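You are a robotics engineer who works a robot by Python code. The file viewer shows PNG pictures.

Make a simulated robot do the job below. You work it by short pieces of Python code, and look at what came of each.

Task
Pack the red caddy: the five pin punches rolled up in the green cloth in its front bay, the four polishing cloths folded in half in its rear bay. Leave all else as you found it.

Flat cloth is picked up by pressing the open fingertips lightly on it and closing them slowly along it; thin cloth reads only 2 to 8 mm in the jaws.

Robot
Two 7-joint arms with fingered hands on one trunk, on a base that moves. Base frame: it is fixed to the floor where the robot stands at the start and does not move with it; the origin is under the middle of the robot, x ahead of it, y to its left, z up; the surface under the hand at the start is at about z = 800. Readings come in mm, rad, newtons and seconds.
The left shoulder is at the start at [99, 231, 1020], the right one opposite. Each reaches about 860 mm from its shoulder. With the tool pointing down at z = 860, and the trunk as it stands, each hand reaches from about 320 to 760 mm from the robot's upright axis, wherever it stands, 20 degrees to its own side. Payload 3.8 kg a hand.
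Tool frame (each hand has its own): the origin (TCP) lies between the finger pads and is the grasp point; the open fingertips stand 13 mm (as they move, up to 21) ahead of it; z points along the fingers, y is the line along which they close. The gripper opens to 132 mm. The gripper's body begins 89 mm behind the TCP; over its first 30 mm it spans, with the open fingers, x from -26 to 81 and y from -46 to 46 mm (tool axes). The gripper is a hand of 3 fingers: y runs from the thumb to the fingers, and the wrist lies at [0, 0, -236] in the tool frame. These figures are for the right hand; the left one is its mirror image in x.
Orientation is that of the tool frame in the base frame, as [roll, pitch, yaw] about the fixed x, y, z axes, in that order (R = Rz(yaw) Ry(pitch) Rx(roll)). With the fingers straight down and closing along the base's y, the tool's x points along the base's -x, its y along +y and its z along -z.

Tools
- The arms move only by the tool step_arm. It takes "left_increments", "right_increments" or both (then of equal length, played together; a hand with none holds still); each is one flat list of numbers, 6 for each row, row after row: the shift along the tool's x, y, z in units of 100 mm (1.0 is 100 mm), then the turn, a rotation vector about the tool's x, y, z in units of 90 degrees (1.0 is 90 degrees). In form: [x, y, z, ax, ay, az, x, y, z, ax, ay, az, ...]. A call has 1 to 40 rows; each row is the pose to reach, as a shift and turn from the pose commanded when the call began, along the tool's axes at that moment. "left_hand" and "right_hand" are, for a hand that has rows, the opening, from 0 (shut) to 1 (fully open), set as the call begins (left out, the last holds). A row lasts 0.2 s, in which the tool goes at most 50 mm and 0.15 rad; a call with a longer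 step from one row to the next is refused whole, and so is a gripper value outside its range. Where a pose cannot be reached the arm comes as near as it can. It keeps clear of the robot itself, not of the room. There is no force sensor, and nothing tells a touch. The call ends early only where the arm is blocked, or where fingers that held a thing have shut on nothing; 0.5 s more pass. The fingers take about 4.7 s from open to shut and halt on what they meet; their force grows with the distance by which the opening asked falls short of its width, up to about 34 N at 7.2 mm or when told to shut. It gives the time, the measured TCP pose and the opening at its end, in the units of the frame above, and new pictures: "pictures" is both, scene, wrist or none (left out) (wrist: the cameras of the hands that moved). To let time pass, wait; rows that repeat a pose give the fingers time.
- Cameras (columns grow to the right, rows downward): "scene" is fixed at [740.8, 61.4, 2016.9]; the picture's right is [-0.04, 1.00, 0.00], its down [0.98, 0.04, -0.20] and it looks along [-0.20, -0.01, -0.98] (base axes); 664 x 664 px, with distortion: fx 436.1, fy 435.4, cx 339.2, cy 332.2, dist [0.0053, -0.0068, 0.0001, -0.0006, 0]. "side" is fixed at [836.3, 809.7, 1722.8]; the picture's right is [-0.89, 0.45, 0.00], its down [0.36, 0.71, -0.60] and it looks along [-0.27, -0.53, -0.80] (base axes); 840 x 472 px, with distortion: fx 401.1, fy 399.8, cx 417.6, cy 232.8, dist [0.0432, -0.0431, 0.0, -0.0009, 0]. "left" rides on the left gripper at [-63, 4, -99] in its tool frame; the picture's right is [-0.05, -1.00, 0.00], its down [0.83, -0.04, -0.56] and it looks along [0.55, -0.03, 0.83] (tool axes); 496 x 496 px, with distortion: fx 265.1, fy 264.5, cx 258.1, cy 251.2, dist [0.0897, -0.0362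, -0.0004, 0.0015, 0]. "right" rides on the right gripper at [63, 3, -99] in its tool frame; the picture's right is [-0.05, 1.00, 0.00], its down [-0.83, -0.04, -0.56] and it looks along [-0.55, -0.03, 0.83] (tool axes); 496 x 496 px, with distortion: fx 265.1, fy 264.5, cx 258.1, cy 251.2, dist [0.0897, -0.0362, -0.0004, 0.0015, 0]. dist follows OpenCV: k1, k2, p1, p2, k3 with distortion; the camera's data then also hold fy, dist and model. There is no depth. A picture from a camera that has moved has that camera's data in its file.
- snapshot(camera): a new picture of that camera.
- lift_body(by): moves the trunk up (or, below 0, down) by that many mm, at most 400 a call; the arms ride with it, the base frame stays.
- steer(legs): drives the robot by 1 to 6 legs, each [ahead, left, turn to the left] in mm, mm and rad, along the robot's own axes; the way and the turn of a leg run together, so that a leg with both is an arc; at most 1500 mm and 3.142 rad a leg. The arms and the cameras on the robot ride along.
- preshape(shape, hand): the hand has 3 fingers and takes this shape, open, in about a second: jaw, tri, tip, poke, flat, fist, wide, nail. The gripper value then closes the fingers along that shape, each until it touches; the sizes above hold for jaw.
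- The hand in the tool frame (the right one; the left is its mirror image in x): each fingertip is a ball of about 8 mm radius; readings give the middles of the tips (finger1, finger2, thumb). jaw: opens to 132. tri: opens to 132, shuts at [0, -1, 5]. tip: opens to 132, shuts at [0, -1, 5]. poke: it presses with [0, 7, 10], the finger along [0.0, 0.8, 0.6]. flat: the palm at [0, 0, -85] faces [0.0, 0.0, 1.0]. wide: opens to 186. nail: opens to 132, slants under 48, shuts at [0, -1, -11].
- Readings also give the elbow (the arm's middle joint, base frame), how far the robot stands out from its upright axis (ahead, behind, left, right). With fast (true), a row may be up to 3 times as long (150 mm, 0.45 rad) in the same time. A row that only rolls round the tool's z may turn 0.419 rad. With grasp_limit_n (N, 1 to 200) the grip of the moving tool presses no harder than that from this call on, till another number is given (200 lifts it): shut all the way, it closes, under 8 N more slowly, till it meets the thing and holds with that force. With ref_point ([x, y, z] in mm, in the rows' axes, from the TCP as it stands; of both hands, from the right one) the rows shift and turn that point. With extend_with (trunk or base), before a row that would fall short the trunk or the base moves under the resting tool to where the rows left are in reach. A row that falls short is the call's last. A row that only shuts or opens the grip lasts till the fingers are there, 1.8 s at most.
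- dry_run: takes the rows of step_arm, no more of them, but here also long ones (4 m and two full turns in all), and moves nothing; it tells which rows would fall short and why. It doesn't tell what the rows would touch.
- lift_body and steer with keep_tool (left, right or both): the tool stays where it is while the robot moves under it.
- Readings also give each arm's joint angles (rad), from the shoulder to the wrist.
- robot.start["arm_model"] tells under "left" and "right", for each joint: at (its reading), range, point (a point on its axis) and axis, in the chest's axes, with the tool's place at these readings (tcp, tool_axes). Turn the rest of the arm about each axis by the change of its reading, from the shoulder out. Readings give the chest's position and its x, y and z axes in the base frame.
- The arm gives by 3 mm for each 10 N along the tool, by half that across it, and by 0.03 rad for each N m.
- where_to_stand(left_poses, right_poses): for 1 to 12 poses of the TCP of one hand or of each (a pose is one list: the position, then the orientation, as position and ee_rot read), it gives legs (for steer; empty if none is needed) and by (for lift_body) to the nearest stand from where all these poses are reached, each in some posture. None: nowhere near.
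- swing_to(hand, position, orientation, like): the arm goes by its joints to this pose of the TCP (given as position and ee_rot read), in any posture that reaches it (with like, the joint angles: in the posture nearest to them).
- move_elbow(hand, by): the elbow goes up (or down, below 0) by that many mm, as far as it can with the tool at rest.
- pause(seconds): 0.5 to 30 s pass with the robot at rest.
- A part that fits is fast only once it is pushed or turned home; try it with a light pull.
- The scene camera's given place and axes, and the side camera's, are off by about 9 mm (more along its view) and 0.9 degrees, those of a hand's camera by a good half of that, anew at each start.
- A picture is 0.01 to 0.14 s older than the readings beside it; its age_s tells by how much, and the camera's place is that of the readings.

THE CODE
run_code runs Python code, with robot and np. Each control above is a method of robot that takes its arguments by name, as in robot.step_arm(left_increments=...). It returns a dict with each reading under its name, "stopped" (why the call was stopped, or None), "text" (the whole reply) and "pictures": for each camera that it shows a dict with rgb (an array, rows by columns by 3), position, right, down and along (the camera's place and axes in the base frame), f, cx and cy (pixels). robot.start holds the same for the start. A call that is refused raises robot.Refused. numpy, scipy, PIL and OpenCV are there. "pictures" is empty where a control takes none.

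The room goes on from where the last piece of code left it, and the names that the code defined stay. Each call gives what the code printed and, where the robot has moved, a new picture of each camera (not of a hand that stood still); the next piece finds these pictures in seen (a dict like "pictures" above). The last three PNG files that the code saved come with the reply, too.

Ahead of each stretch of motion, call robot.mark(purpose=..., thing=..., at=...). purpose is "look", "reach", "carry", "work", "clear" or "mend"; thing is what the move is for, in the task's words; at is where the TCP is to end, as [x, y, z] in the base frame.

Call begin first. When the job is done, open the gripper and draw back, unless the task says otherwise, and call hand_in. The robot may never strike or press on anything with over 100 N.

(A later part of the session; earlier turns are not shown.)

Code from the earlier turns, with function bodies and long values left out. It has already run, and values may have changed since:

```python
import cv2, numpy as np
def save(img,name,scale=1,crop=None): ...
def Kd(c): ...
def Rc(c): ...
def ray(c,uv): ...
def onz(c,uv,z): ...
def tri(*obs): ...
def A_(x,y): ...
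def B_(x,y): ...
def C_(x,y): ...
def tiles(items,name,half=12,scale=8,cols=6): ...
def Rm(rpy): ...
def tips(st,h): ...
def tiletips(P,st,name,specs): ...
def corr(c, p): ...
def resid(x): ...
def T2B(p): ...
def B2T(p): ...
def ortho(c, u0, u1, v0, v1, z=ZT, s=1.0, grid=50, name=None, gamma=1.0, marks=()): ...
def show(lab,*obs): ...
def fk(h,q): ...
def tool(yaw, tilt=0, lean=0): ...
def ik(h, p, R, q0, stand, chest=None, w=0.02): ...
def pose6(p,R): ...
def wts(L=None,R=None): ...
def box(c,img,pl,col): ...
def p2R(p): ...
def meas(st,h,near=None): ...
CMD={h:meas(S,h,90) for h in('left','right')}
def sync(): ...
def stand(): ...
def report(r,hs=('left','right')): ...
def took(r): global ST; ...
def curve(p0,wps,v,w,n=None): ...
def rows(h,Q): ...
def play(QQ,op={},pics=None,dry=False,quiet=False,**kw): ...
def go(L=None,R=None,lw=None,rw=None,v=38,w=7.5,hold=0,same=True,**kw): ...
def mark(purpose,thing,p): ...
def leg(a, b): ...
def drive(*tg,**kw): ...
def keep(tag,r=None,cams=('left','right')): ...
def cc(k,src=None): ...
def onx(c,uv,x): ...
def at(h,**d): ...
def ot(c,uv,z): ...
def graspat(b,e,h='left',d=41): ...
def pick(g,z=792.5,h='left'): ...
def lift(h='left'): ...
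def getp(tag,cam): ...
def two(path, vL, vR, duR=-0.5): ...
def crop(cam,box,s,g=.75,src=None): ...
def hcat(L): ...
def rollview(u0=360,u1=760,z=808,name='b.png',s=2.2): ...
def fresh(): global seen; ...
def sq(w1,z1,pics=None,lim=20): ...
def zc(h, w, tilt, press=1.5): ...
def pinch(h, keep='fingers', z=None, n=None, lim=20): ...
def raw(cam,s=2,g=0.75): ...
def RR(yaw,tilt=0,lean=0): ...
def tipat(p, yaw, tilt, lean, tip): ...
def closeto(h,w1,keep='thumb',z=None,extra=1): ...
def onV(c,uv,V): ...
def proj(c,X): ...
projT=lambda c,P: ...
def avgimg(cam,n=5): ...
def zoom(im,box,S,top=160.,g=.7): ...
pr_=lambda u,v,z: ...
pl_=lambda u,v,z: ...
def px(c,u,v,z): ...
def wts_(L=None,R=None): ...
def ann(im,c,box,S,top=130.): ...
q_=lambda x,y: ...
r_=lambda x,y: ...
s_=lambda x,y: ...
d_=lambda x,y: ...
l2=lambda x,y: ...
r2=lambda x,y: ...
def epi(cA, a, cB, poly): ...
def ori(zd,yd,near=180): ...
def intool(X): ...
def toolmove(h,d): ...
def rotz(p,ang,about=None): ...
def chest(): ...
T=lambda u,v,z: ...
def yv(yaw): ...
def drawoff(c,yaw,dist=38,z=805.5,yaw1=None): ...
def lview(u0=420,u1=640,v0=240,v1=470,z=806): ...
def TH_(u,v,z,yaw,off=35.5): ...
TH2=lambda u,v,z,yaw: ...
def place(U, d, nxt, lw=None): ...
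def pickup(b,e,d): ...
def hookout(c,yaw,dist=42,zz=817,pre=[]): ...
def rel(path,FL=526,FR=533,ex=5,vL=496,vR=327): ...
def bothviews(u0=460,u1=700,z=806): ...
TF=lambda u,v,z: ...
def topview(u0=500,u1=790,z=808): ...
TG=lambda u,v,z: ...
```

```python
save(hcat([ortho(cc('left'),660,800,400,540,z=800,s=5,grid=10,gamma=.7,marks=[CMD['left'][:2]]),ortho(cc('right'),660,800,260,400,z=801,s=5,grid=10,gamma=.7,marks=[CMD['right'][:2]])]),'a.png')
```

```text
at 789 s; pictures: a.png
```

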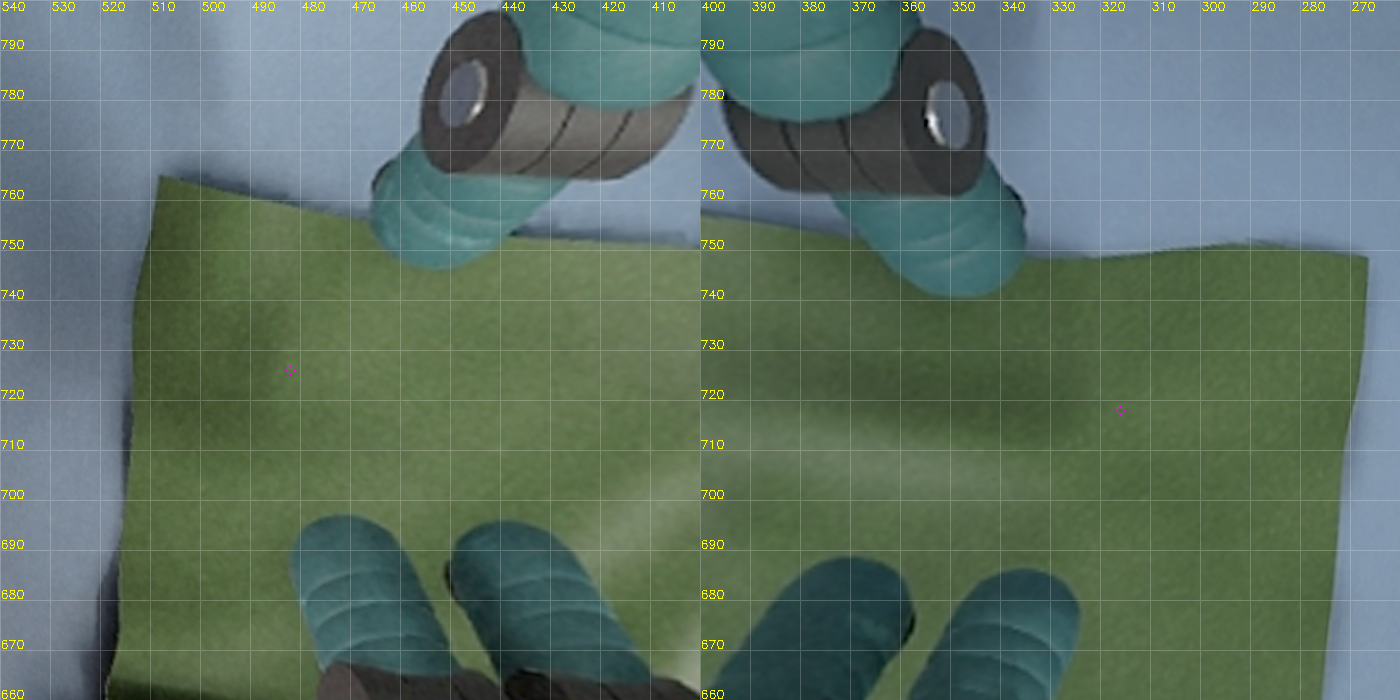

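```python
mark('reach','green cloth',(730,478,811))
r=go(L=[(730.5,478,826,176,0),(730.5,478,811.2,176,0)],R=[(722.5,316,830,180,0),(722.5,316,812.9,180,0)],lw=25,rw=25,v=13)
r=play({h:pinch(h,'fingers',n=5) for h in CMD},{'left':0,'right':0},grasp_limit_n=16)
r=go(L=[at('left',z=835,du=-8)],R=[at('right',z=837,du=-8)],v=9)
fresh()
save(hcat([crop('left',(60,60,460,460),2.2,g=.7),crop('right',(60,60,460,460),2.2,g=.7)]),'a.png')
```

```text
t 790.9 stopped None
  left [730.4 478.  813.2 175.9   0.3   0.1] off [-0.1 -0.   2.  -0.1  0.3  0.1] w 24.8 tips [[-12.1, 20.5, 4.4], [11.6, 20.6, 5.0], [0.1, -21.4, 4.2]]
  right [723.  315.9 814.7 180.1  -0.2   0.2] off [ 0.5 -0.1  1.8  0.1 -0.2  0.2] w 24.8 tips [[12.1, 19.1, 4.4], [-12.1, 19.6, 5.7], [-0.1, -21.6, 4.6]]
t 792.6 stopped None
  left [718.  478.3 814.3 176.   -0.   -0. ] off [-0.1 -0.6  3.1  0.  -0.  -0. ] w 0.0 tips [[-12.3, 4.9, 6.8], [11.3, 4.4, 6.0], [-0.7, -7.4, 5.7]]
  right [710.1 316.4 815.6 180.1  -0.3   0.3] off [-0.   0.4  2.7  0.1 -0.3  0.3] w 0.0 tips [[12.4, 4.2, 5.9], [-11.7, 4.1, 5.5], [-0.5, -9.8, 5.4]]
t 794.1 stopped None
  left [710.2 478.6 836.  175.9   0.1   0. ] off [ 0.1 -0.2  1.  -0.1  0.1  0. ] w 0.0 tips [[-12.5, 4.9, 5.3], [12.3, -1.4, 1.8], [0.3, -4.3, 4.9]]
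  right [702.3 315.3 837.  180.1  -0.1   0.2] off [ 0.2 -0.7  0.   0.1 -0.1  0.2] w 0.0 tips [[12.5, 2.9, 5.0], [-12.1, 3.5, 6.5], [0.2, -8.7, 4.6]]
at 794 s; pictures: scene, right, left, side, a.png
```

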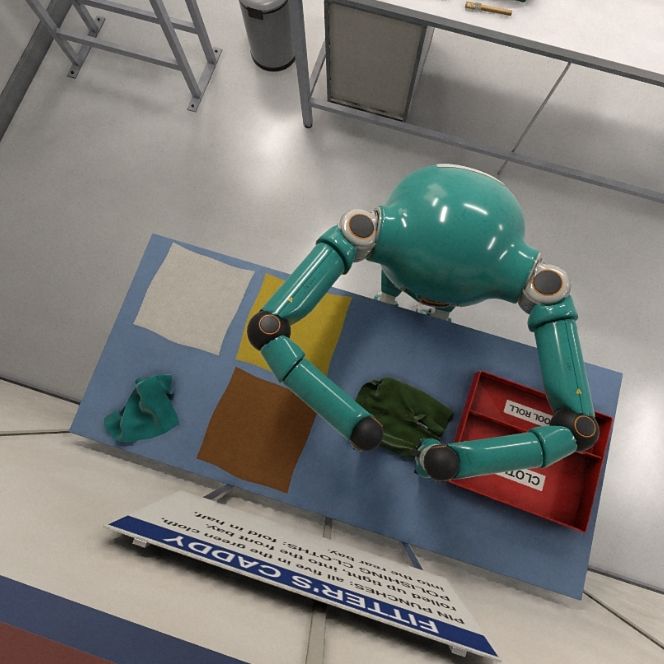

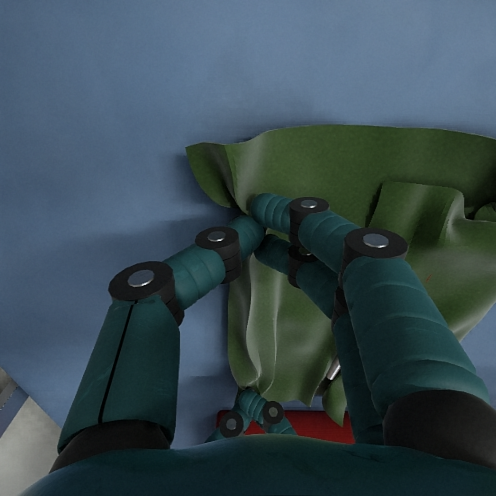

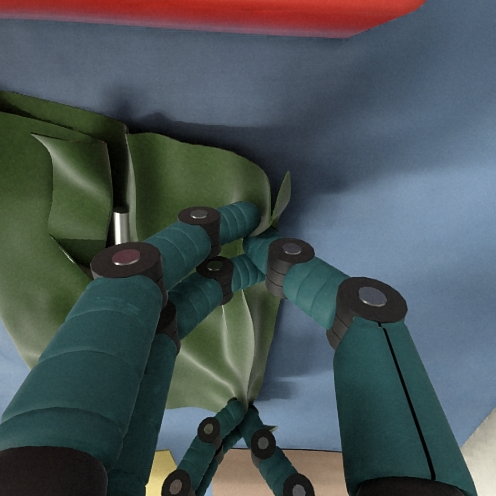

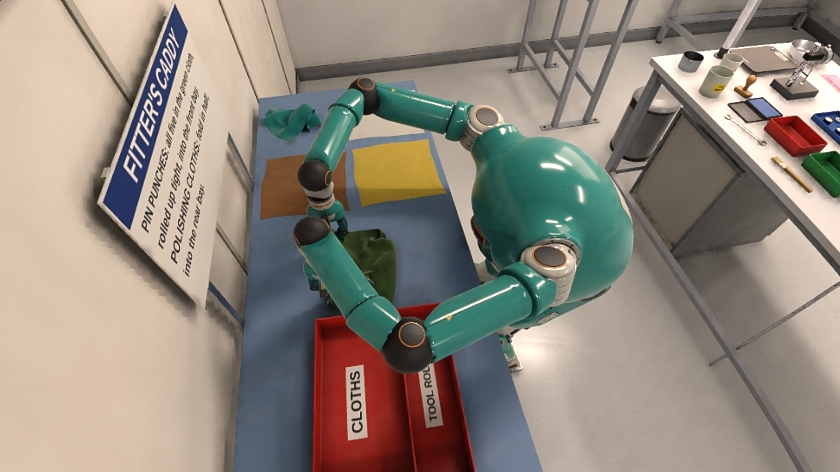

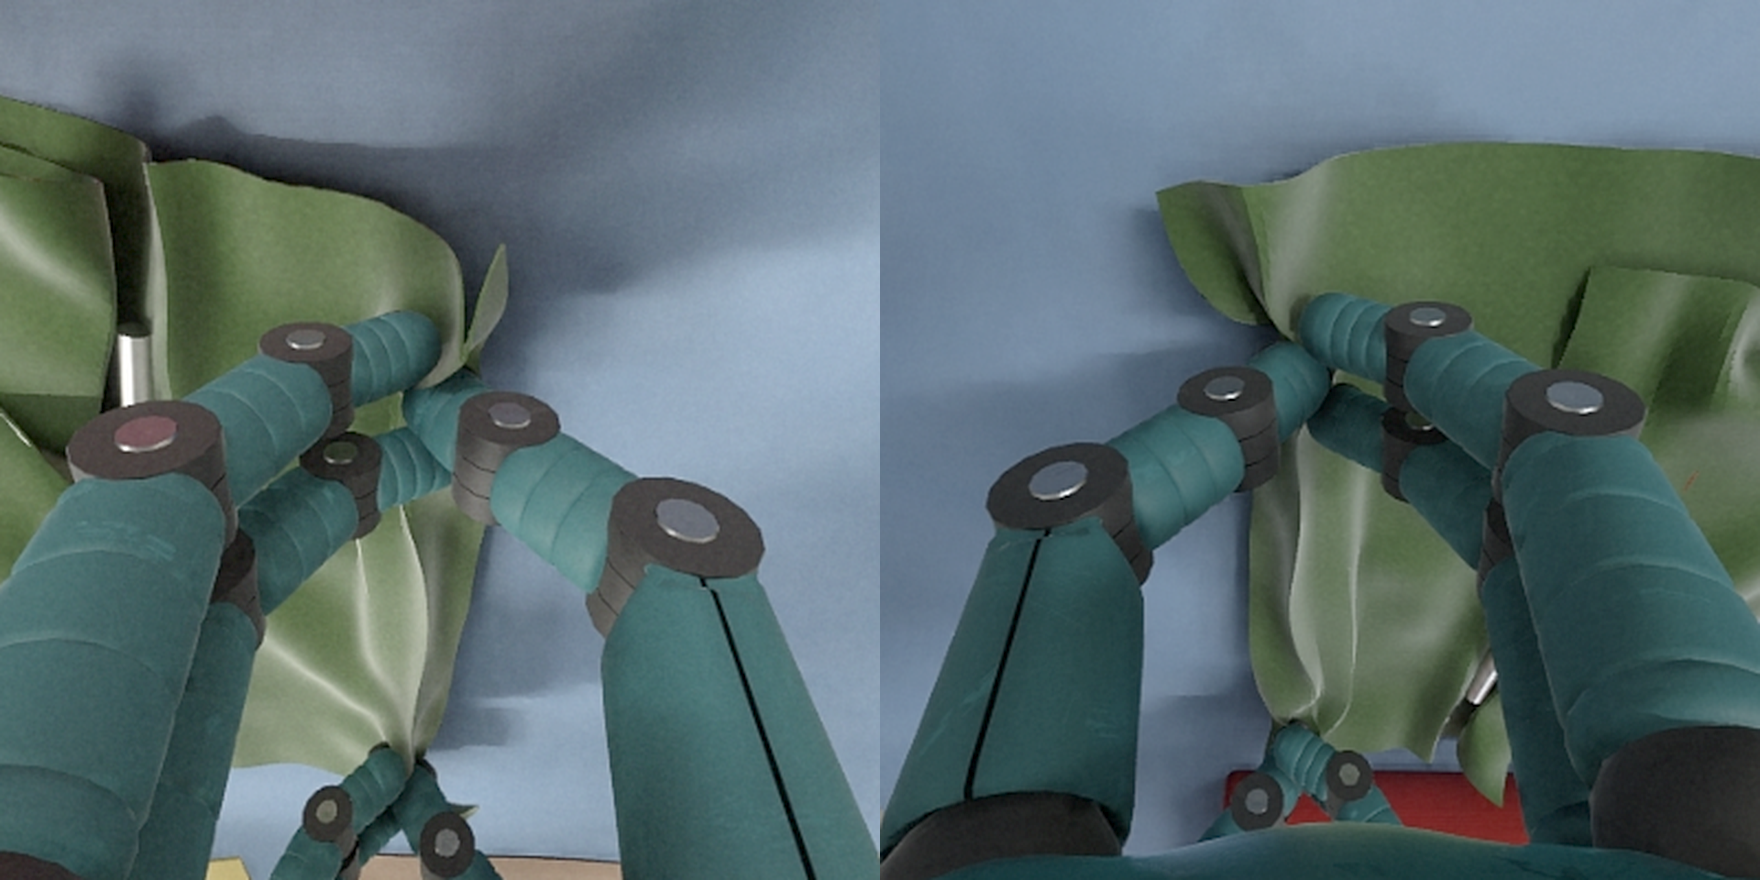

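```python
Lp=[(700,478,866,176,0),(668,479,890,176,-4),(628,480,894,175,-12),(588,482,878,174,-22),(562,484,853,174,-31),(552,485,833,174,-35)]
Rp=[(688,317,862,180,0),(652,318,887,179,-4),(612,319,891,178,-12),(574,321,875,176,-22),(550,323,852,175,-31),(541,324,834,175,-35)]
r=go(L=Lp,R=Rp,v=16,dry=True)
if 'every row is in reach' in r['text']:
    mark('work','green cloth',Lp[-1])
    r=go(L=Lp,R=Rp,v=16)
    topview(460,750)
```

```text
16 rows: left hand would fall short: row 13, 14, 15, 16 (row 13: joint 4 at its end (1 is at the shoulder); short by 5.0 mm and 0.017 rad; the last pose is in reach with the trunk moved by 100.0 mm; with extend_with the robot looks for a place from which the rows are in reach)
right hand would fall short: row 13, 14, 15, 16 (row 13: joint 4 at its end (1 is at the shoulder); short by 5.0 mm and 0.017 rad; the last pose is in reach with the trunk moved by 100.0 mm; with extend_with the robot looks for a place from which the rows are in reach)
left fingertips at the last pose, as now bent (base frame): [[666.0, 330.0, 827.0], [660.0, 306.0, 833.0], [667.0, 316.0, 833.0]]
right fingertips at the last pose, as now bent (base frame): [[605.0, 155.0, 827.0], [613.0, 177.0, 828.0], [617.0, 163.0, 835.0]]
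at 794 s; pictures: scene, side
```

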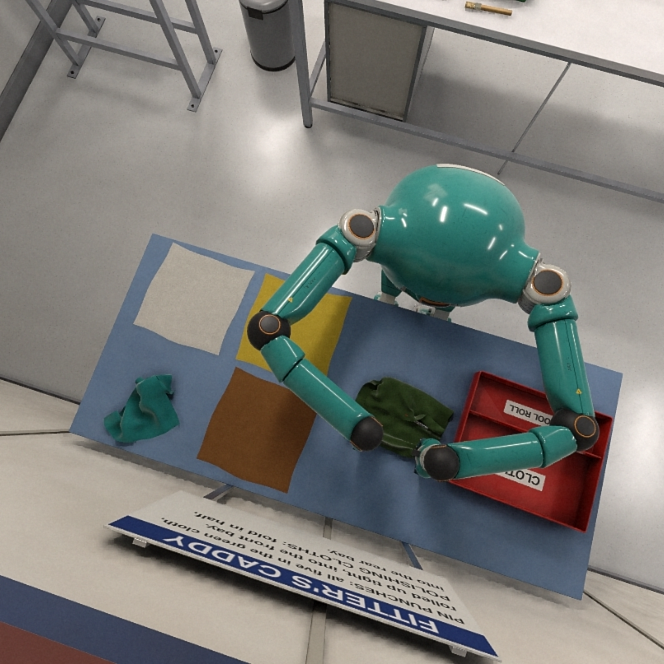

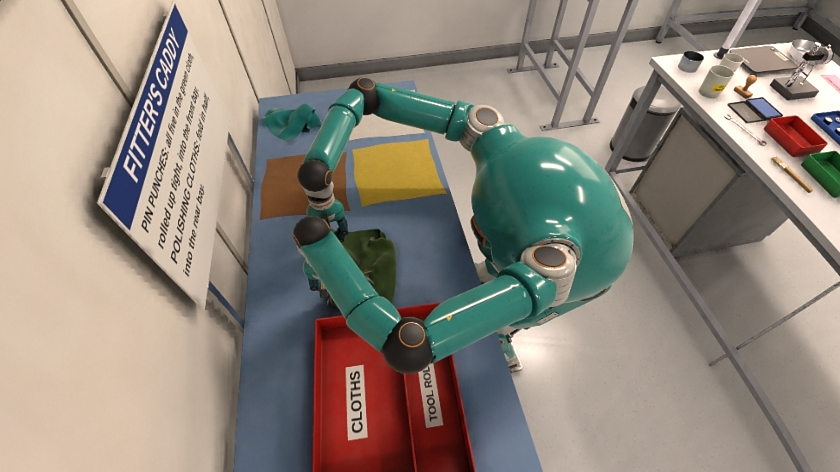

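```python
for tm in (.75,.62,.5,.35):
    Lq=[(*p[:4],p[4]*tm) for p in Lp]; Rq=[(*p[:4],p[4]*tm) for p in Rp]
    r=go(L=Lq,R=Rq,v=16,dry=True)
    if 'every row is in reach' in r['text']:
        mark('work','green cloth',Lq[-1])
        r=go(L=Lq,R=Rq,v=16)
        topview(460,750); break
```

```text
16 rows: left hand would fall short: row 16 (row 16: joint 4, 6 at its end (1 is at the shoulder); short by 6.0 mm and 0.017 rad; the last pose is in reach with the trunk moved by 50.0 mm; with extend_with the robot looks for a place from which the rows are in reach)
right hand would fall short: row 16 (row 16: joint 4, 6 at its end (1 is at the shoulder); short by 4.0 mm and 0.017 rad; the last pose is in reach with the trunk moved by -50.0 mm; with extend_with the robot looks for a place from which the rows are in reach)
left fingertips at the last pose, as now bent (base frame): [[665.0, 330.0, 827.0], [660.0, 306.0, 832.0], [667.0, 316.0, 832.0]]
right fingertips at the last pose, as now bent (base frame): [[604.0, 155.0, 828.0], [613.0, 177.0, 828.0], [617.0, 163.0, 834.0]]
16 rows: every row is in reach
left fingertips at the last pose, as now bent (base frame): [[664.0, 330.0, 827.0], [660.0, 306.0, 832.0], [667.0, 316.0, 831.0]]
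right fingertips at the last pose, as now bent (base frame): [[603.0, 155.0, 828.0], [612.0, 178.0, 828.0], [617.0, 163.0, 833.0]]
t 797.9 stopped None
  left [551.7 485.  833.9 174.  -21.7  -0. ] off [-0.3  0.   0.9 -0.   0.  -0. ] w 0.0 tips [[-12.5, 4.9, 5.3], [12.3, -1.4, 1.8], [0.3, -4.3, 4.9]]
  right [541.8 324.4 833.7 175.1 -21.5   0.1] off [ 0.8  0.4 -0.3  0.1  0.2  0.1] w 0.0 tips [[12.5, 2.9, 5.0], [-12.1, 3.5, 6.5], [0.2, -7.0, 3.9]]
at 798 s; pictures: scene, right, left, side, a.png, b.png
```

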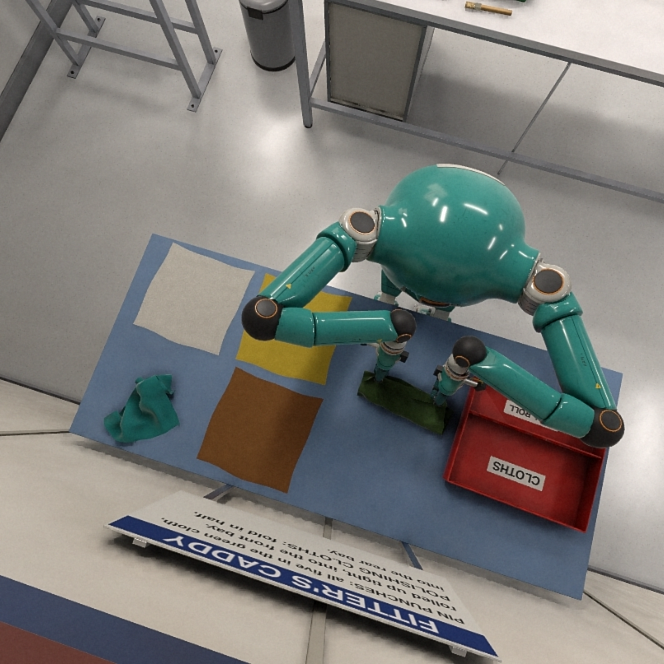

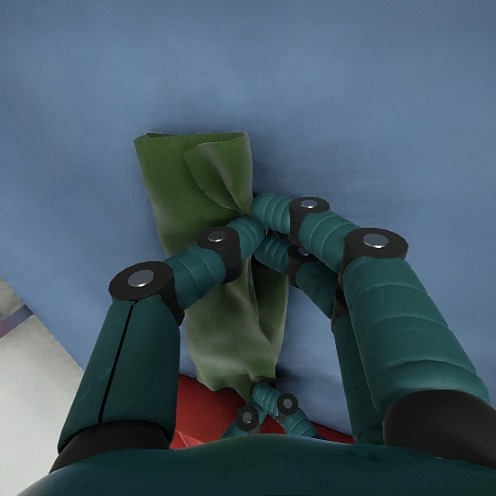

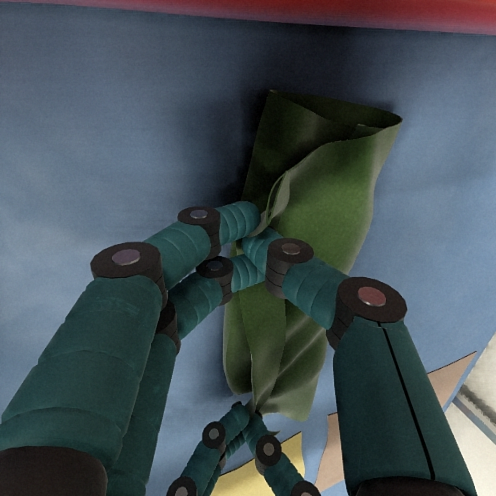

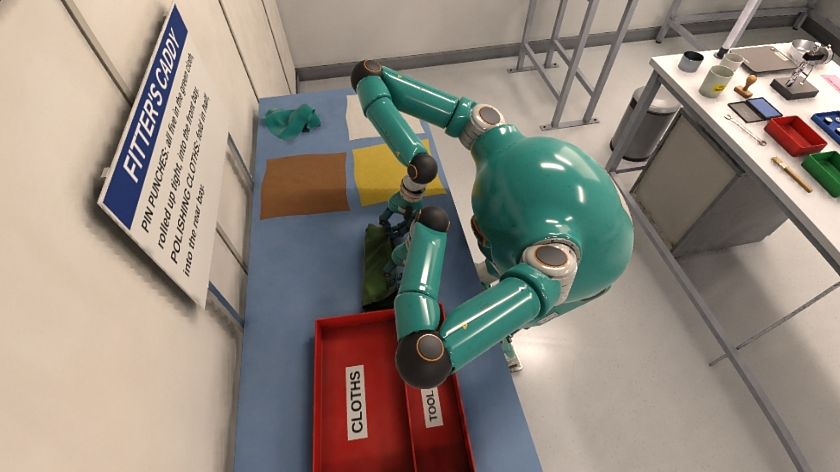

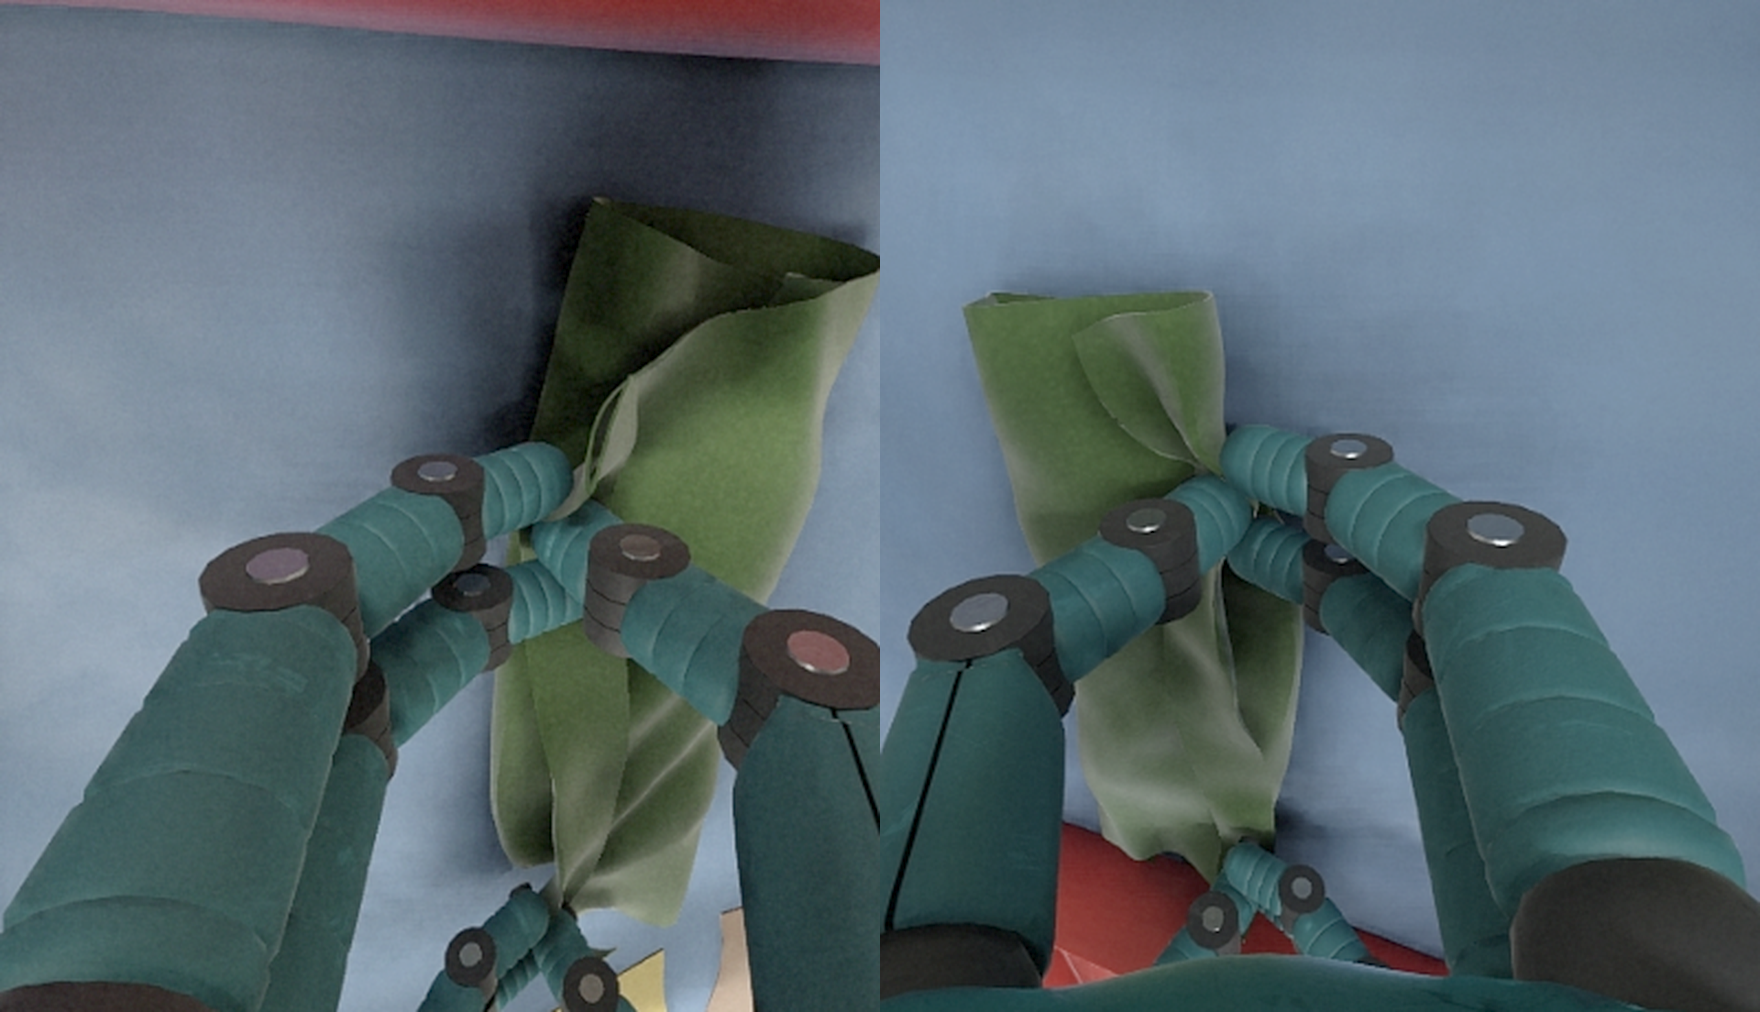

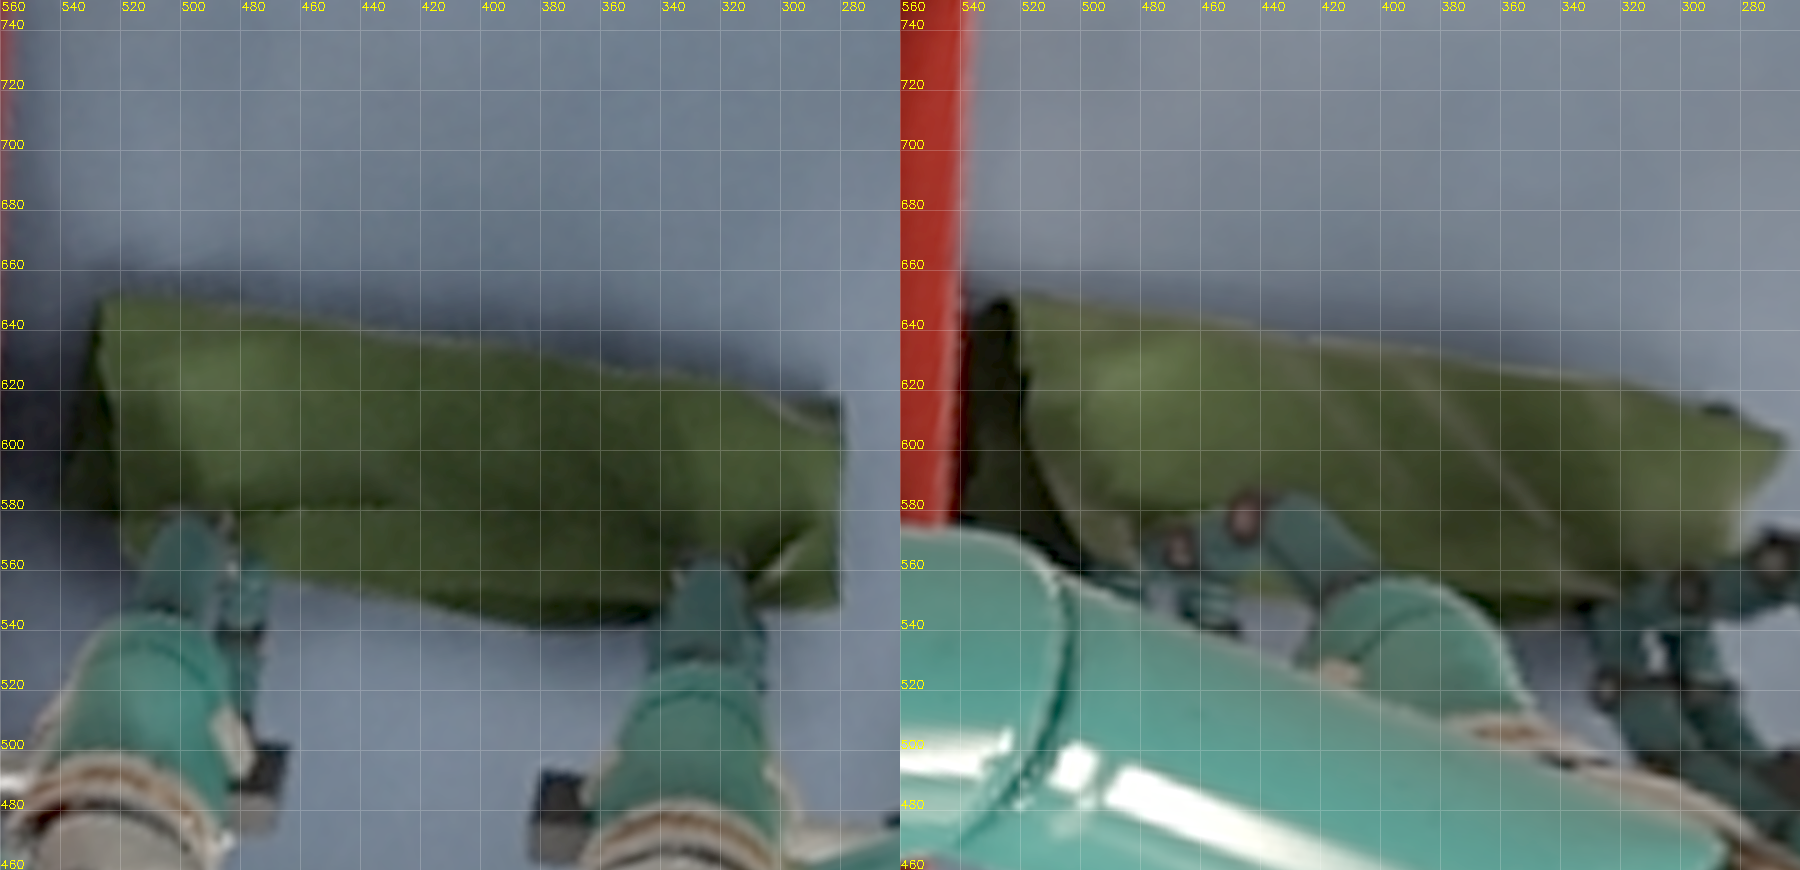

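```python
mark('work','green cloth',(500,490,820))
r=go(L=[at('left',du=-5,tilt=-18)],R=[at('right',du=-5,tilt=-18)],lw=14,rw=14,v=4,hold=1,quiet=True)
r=go(L=[(530,487,826,174,-8),(512,489,818,174,0),(494,491,817,174,4),(480,500,850,174,4),(490,530,890,174,0)],R=[(519,326,828,175,-8),(501,328,820,175,0),(483,330,819,175,4),(470,315,852,175,4),(490,250,900,175,0)],v=13)
topview(460,750)
```

```text
t 802.9 stopped None
  left [490.  530.6 890.1 173.9   0.1   0. ] off [ 0.   0.6  0.1 -0.1  0.1  0. ] w 13.6 tips [[-12.3, 15.3, 5.4], [12.3, 14.6, 5.9], [-1.0, -16.2, 4.1]]
  right [490.5 250.3 900.2 175.    0.3   0.1] off [ 0.5  0.3  0.2 -0.   0.3  0.1] w 15.8 tips [[11.6, 15.5, 5.4], [-12.0, 14.5, 5.2], [0.3, -15.1, 3.7]]
at 803 s; pictures: scene, right, left, side, a.png, b.png
```

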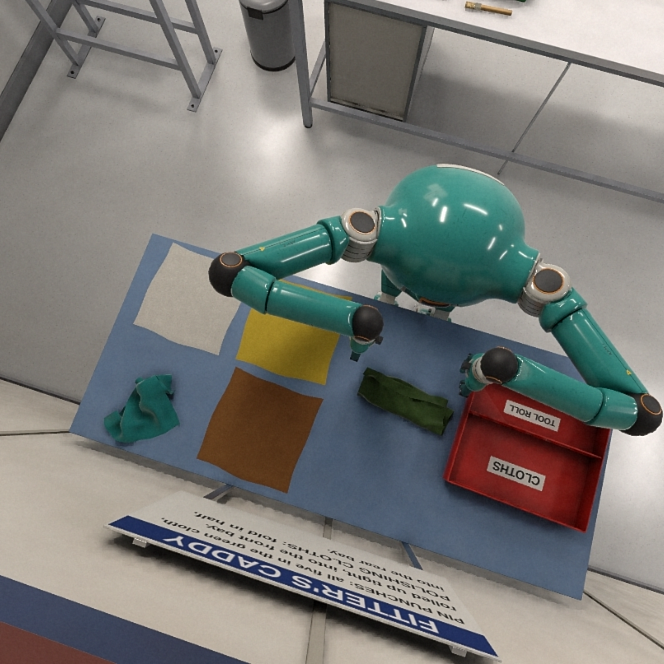

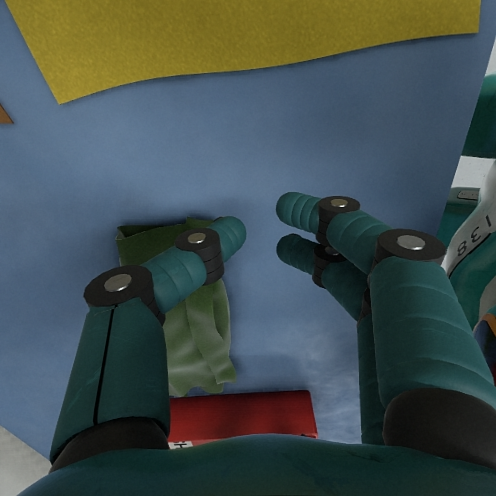

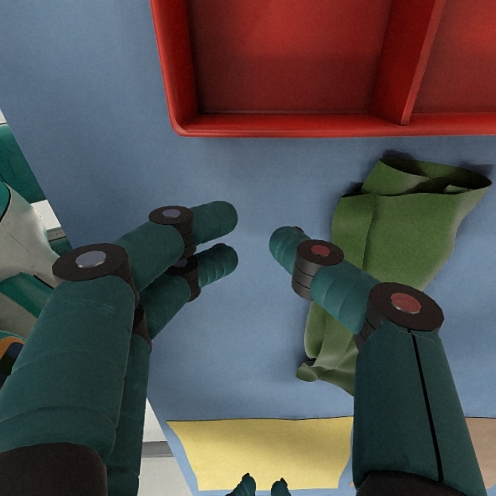

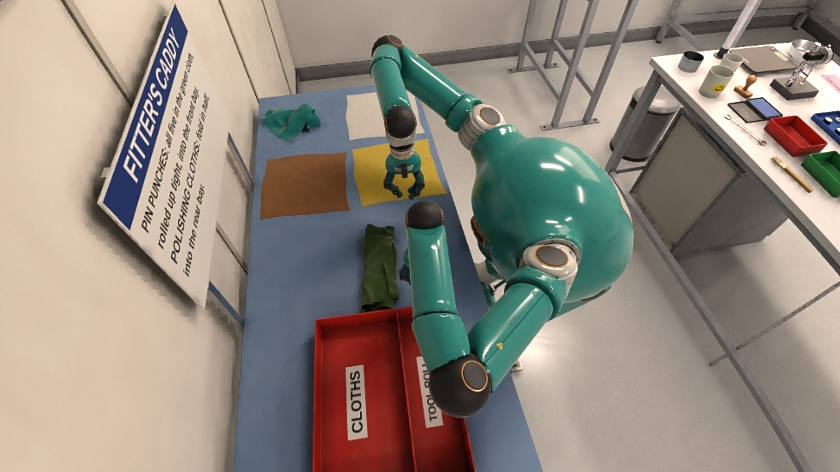

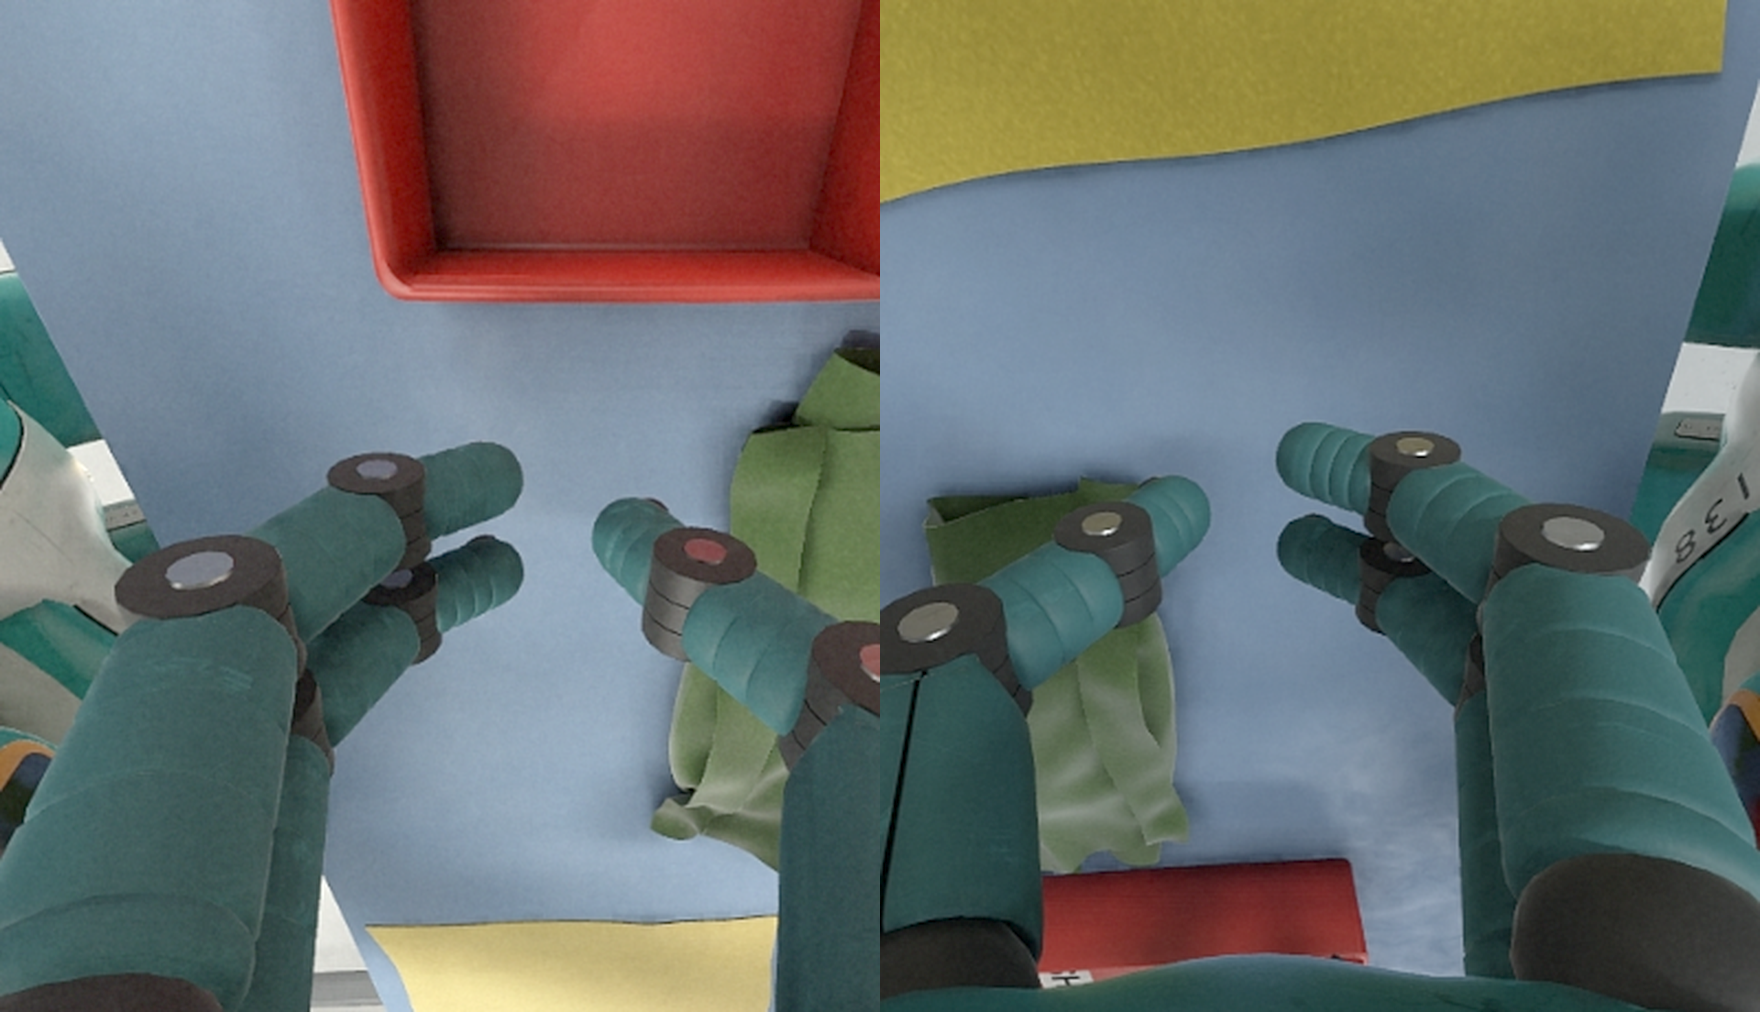

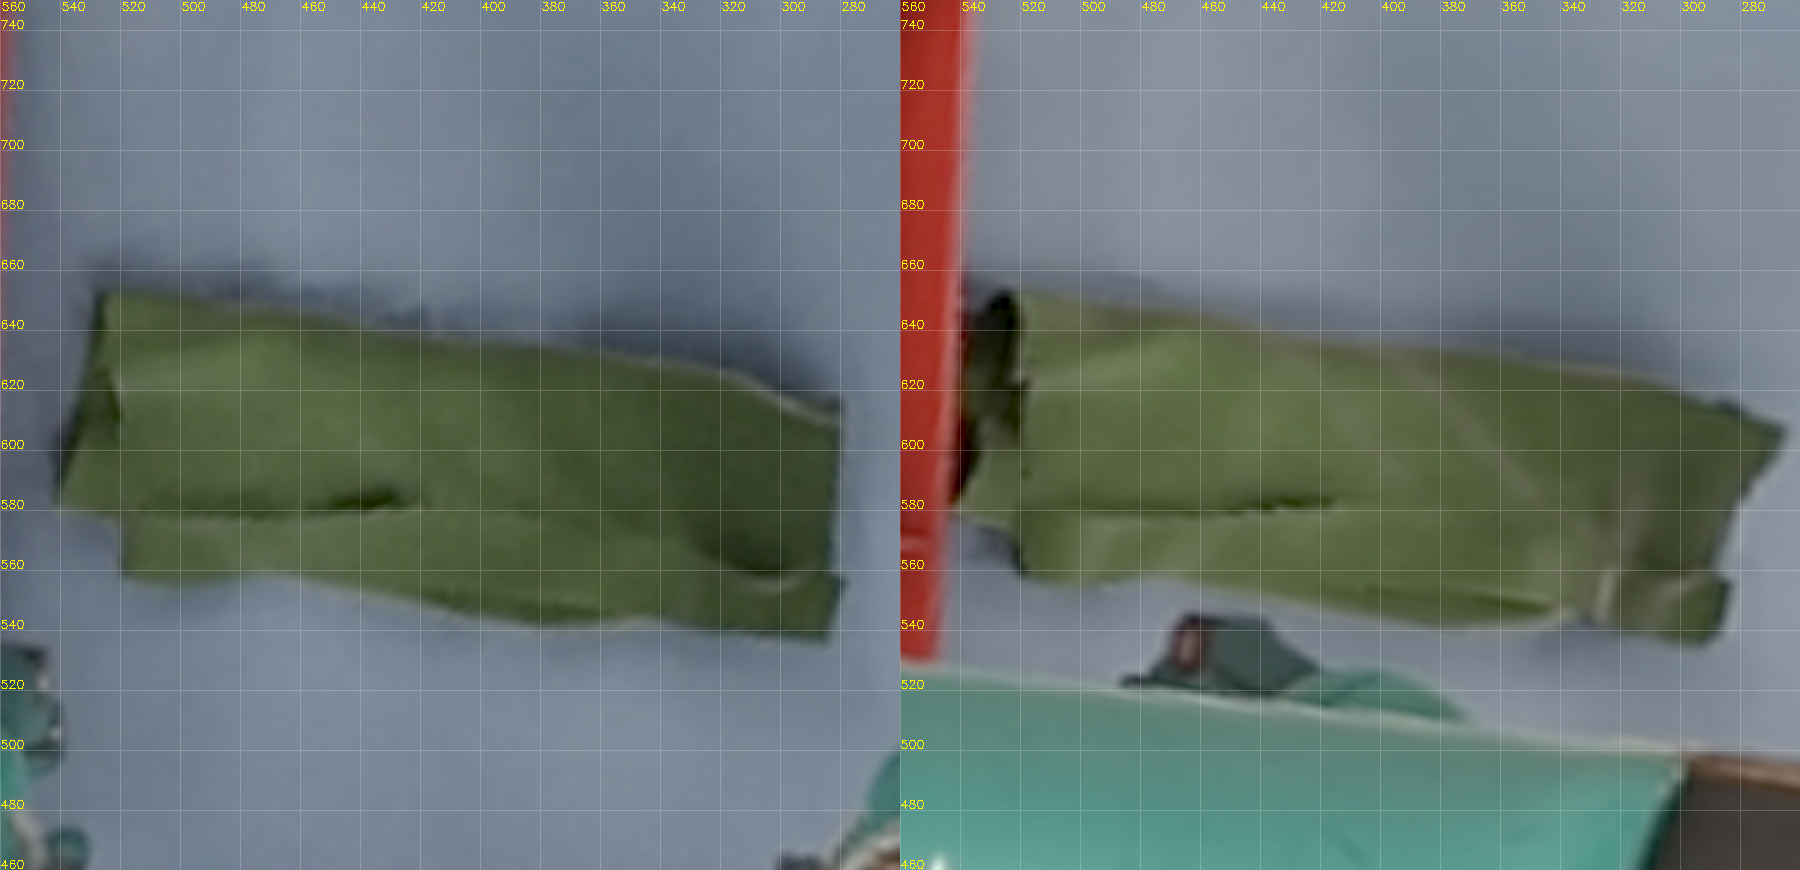

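```python
mark('reach','green cloth',(582,398,814))
r=go(L=[(540,460,890,173,0),(582,398,866,172,0)],R=[(560,200,930,178,0)],lw=106,v=10,hold=1)
fresh()
save(hcat([crop('left',(0,0,496,460),2,g=.7),crop('right',(96,100,496,460),2,g=.7)]),'a.png')
save(hcat([ortho(cc('left'),490,690,270,520,z=808,s=3.6,grid=20,gamma=.65,marks=[CMD['left'][:2]]),ortho(cc('right'),490,690,270,520,z=808,s=3.6,grid=20,gamma=.65)]),'b.png')
go(L=[(582,398,960,172,0),(540,737,960,177,0),(540,737,850,177,0),(505,737,832,177,-10)],dry=True,v=45)
```

```text
t 807.0 stopped None
  left [582.  398.  866.5 171.9  -0.   -0.2] off [ 0.  -0.   0.5 -0.1 -0.  -0.2] w 101.7 tips [[-12.2, 60.8, 4.7], [11.9, 61.2, 4.9], [0.3, -61.2, 4.5]]
  right [561.1 200.1 929.8 178.   -0.   -0.2] off [ 1.1  0.1 -0.2  0.  -0.  -0.2] w 15.8 tips [[11.6, 15.5, 5.4], [-12.0, 14.5, 5.2], [0.3, -15.1, 3.7]]
22 rows: left hand would fall short: row 22 (row 22: joint 4 at its end (1 is at the shoulder); short by 5.0 mm and 0.017 rad; another posture of the arm reaches the last pose; with extend_with the robot looks for a place from which the rows are in reach)
left fingertips at the last pose, as now bent (base frame): [[633.0, 604.0, 817.0], [625.0, 581.0, 817.0], [743.0, 554.0, 839.0]]
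at 807 s; pictures: scene, right, left, side, a.png, b.png
```

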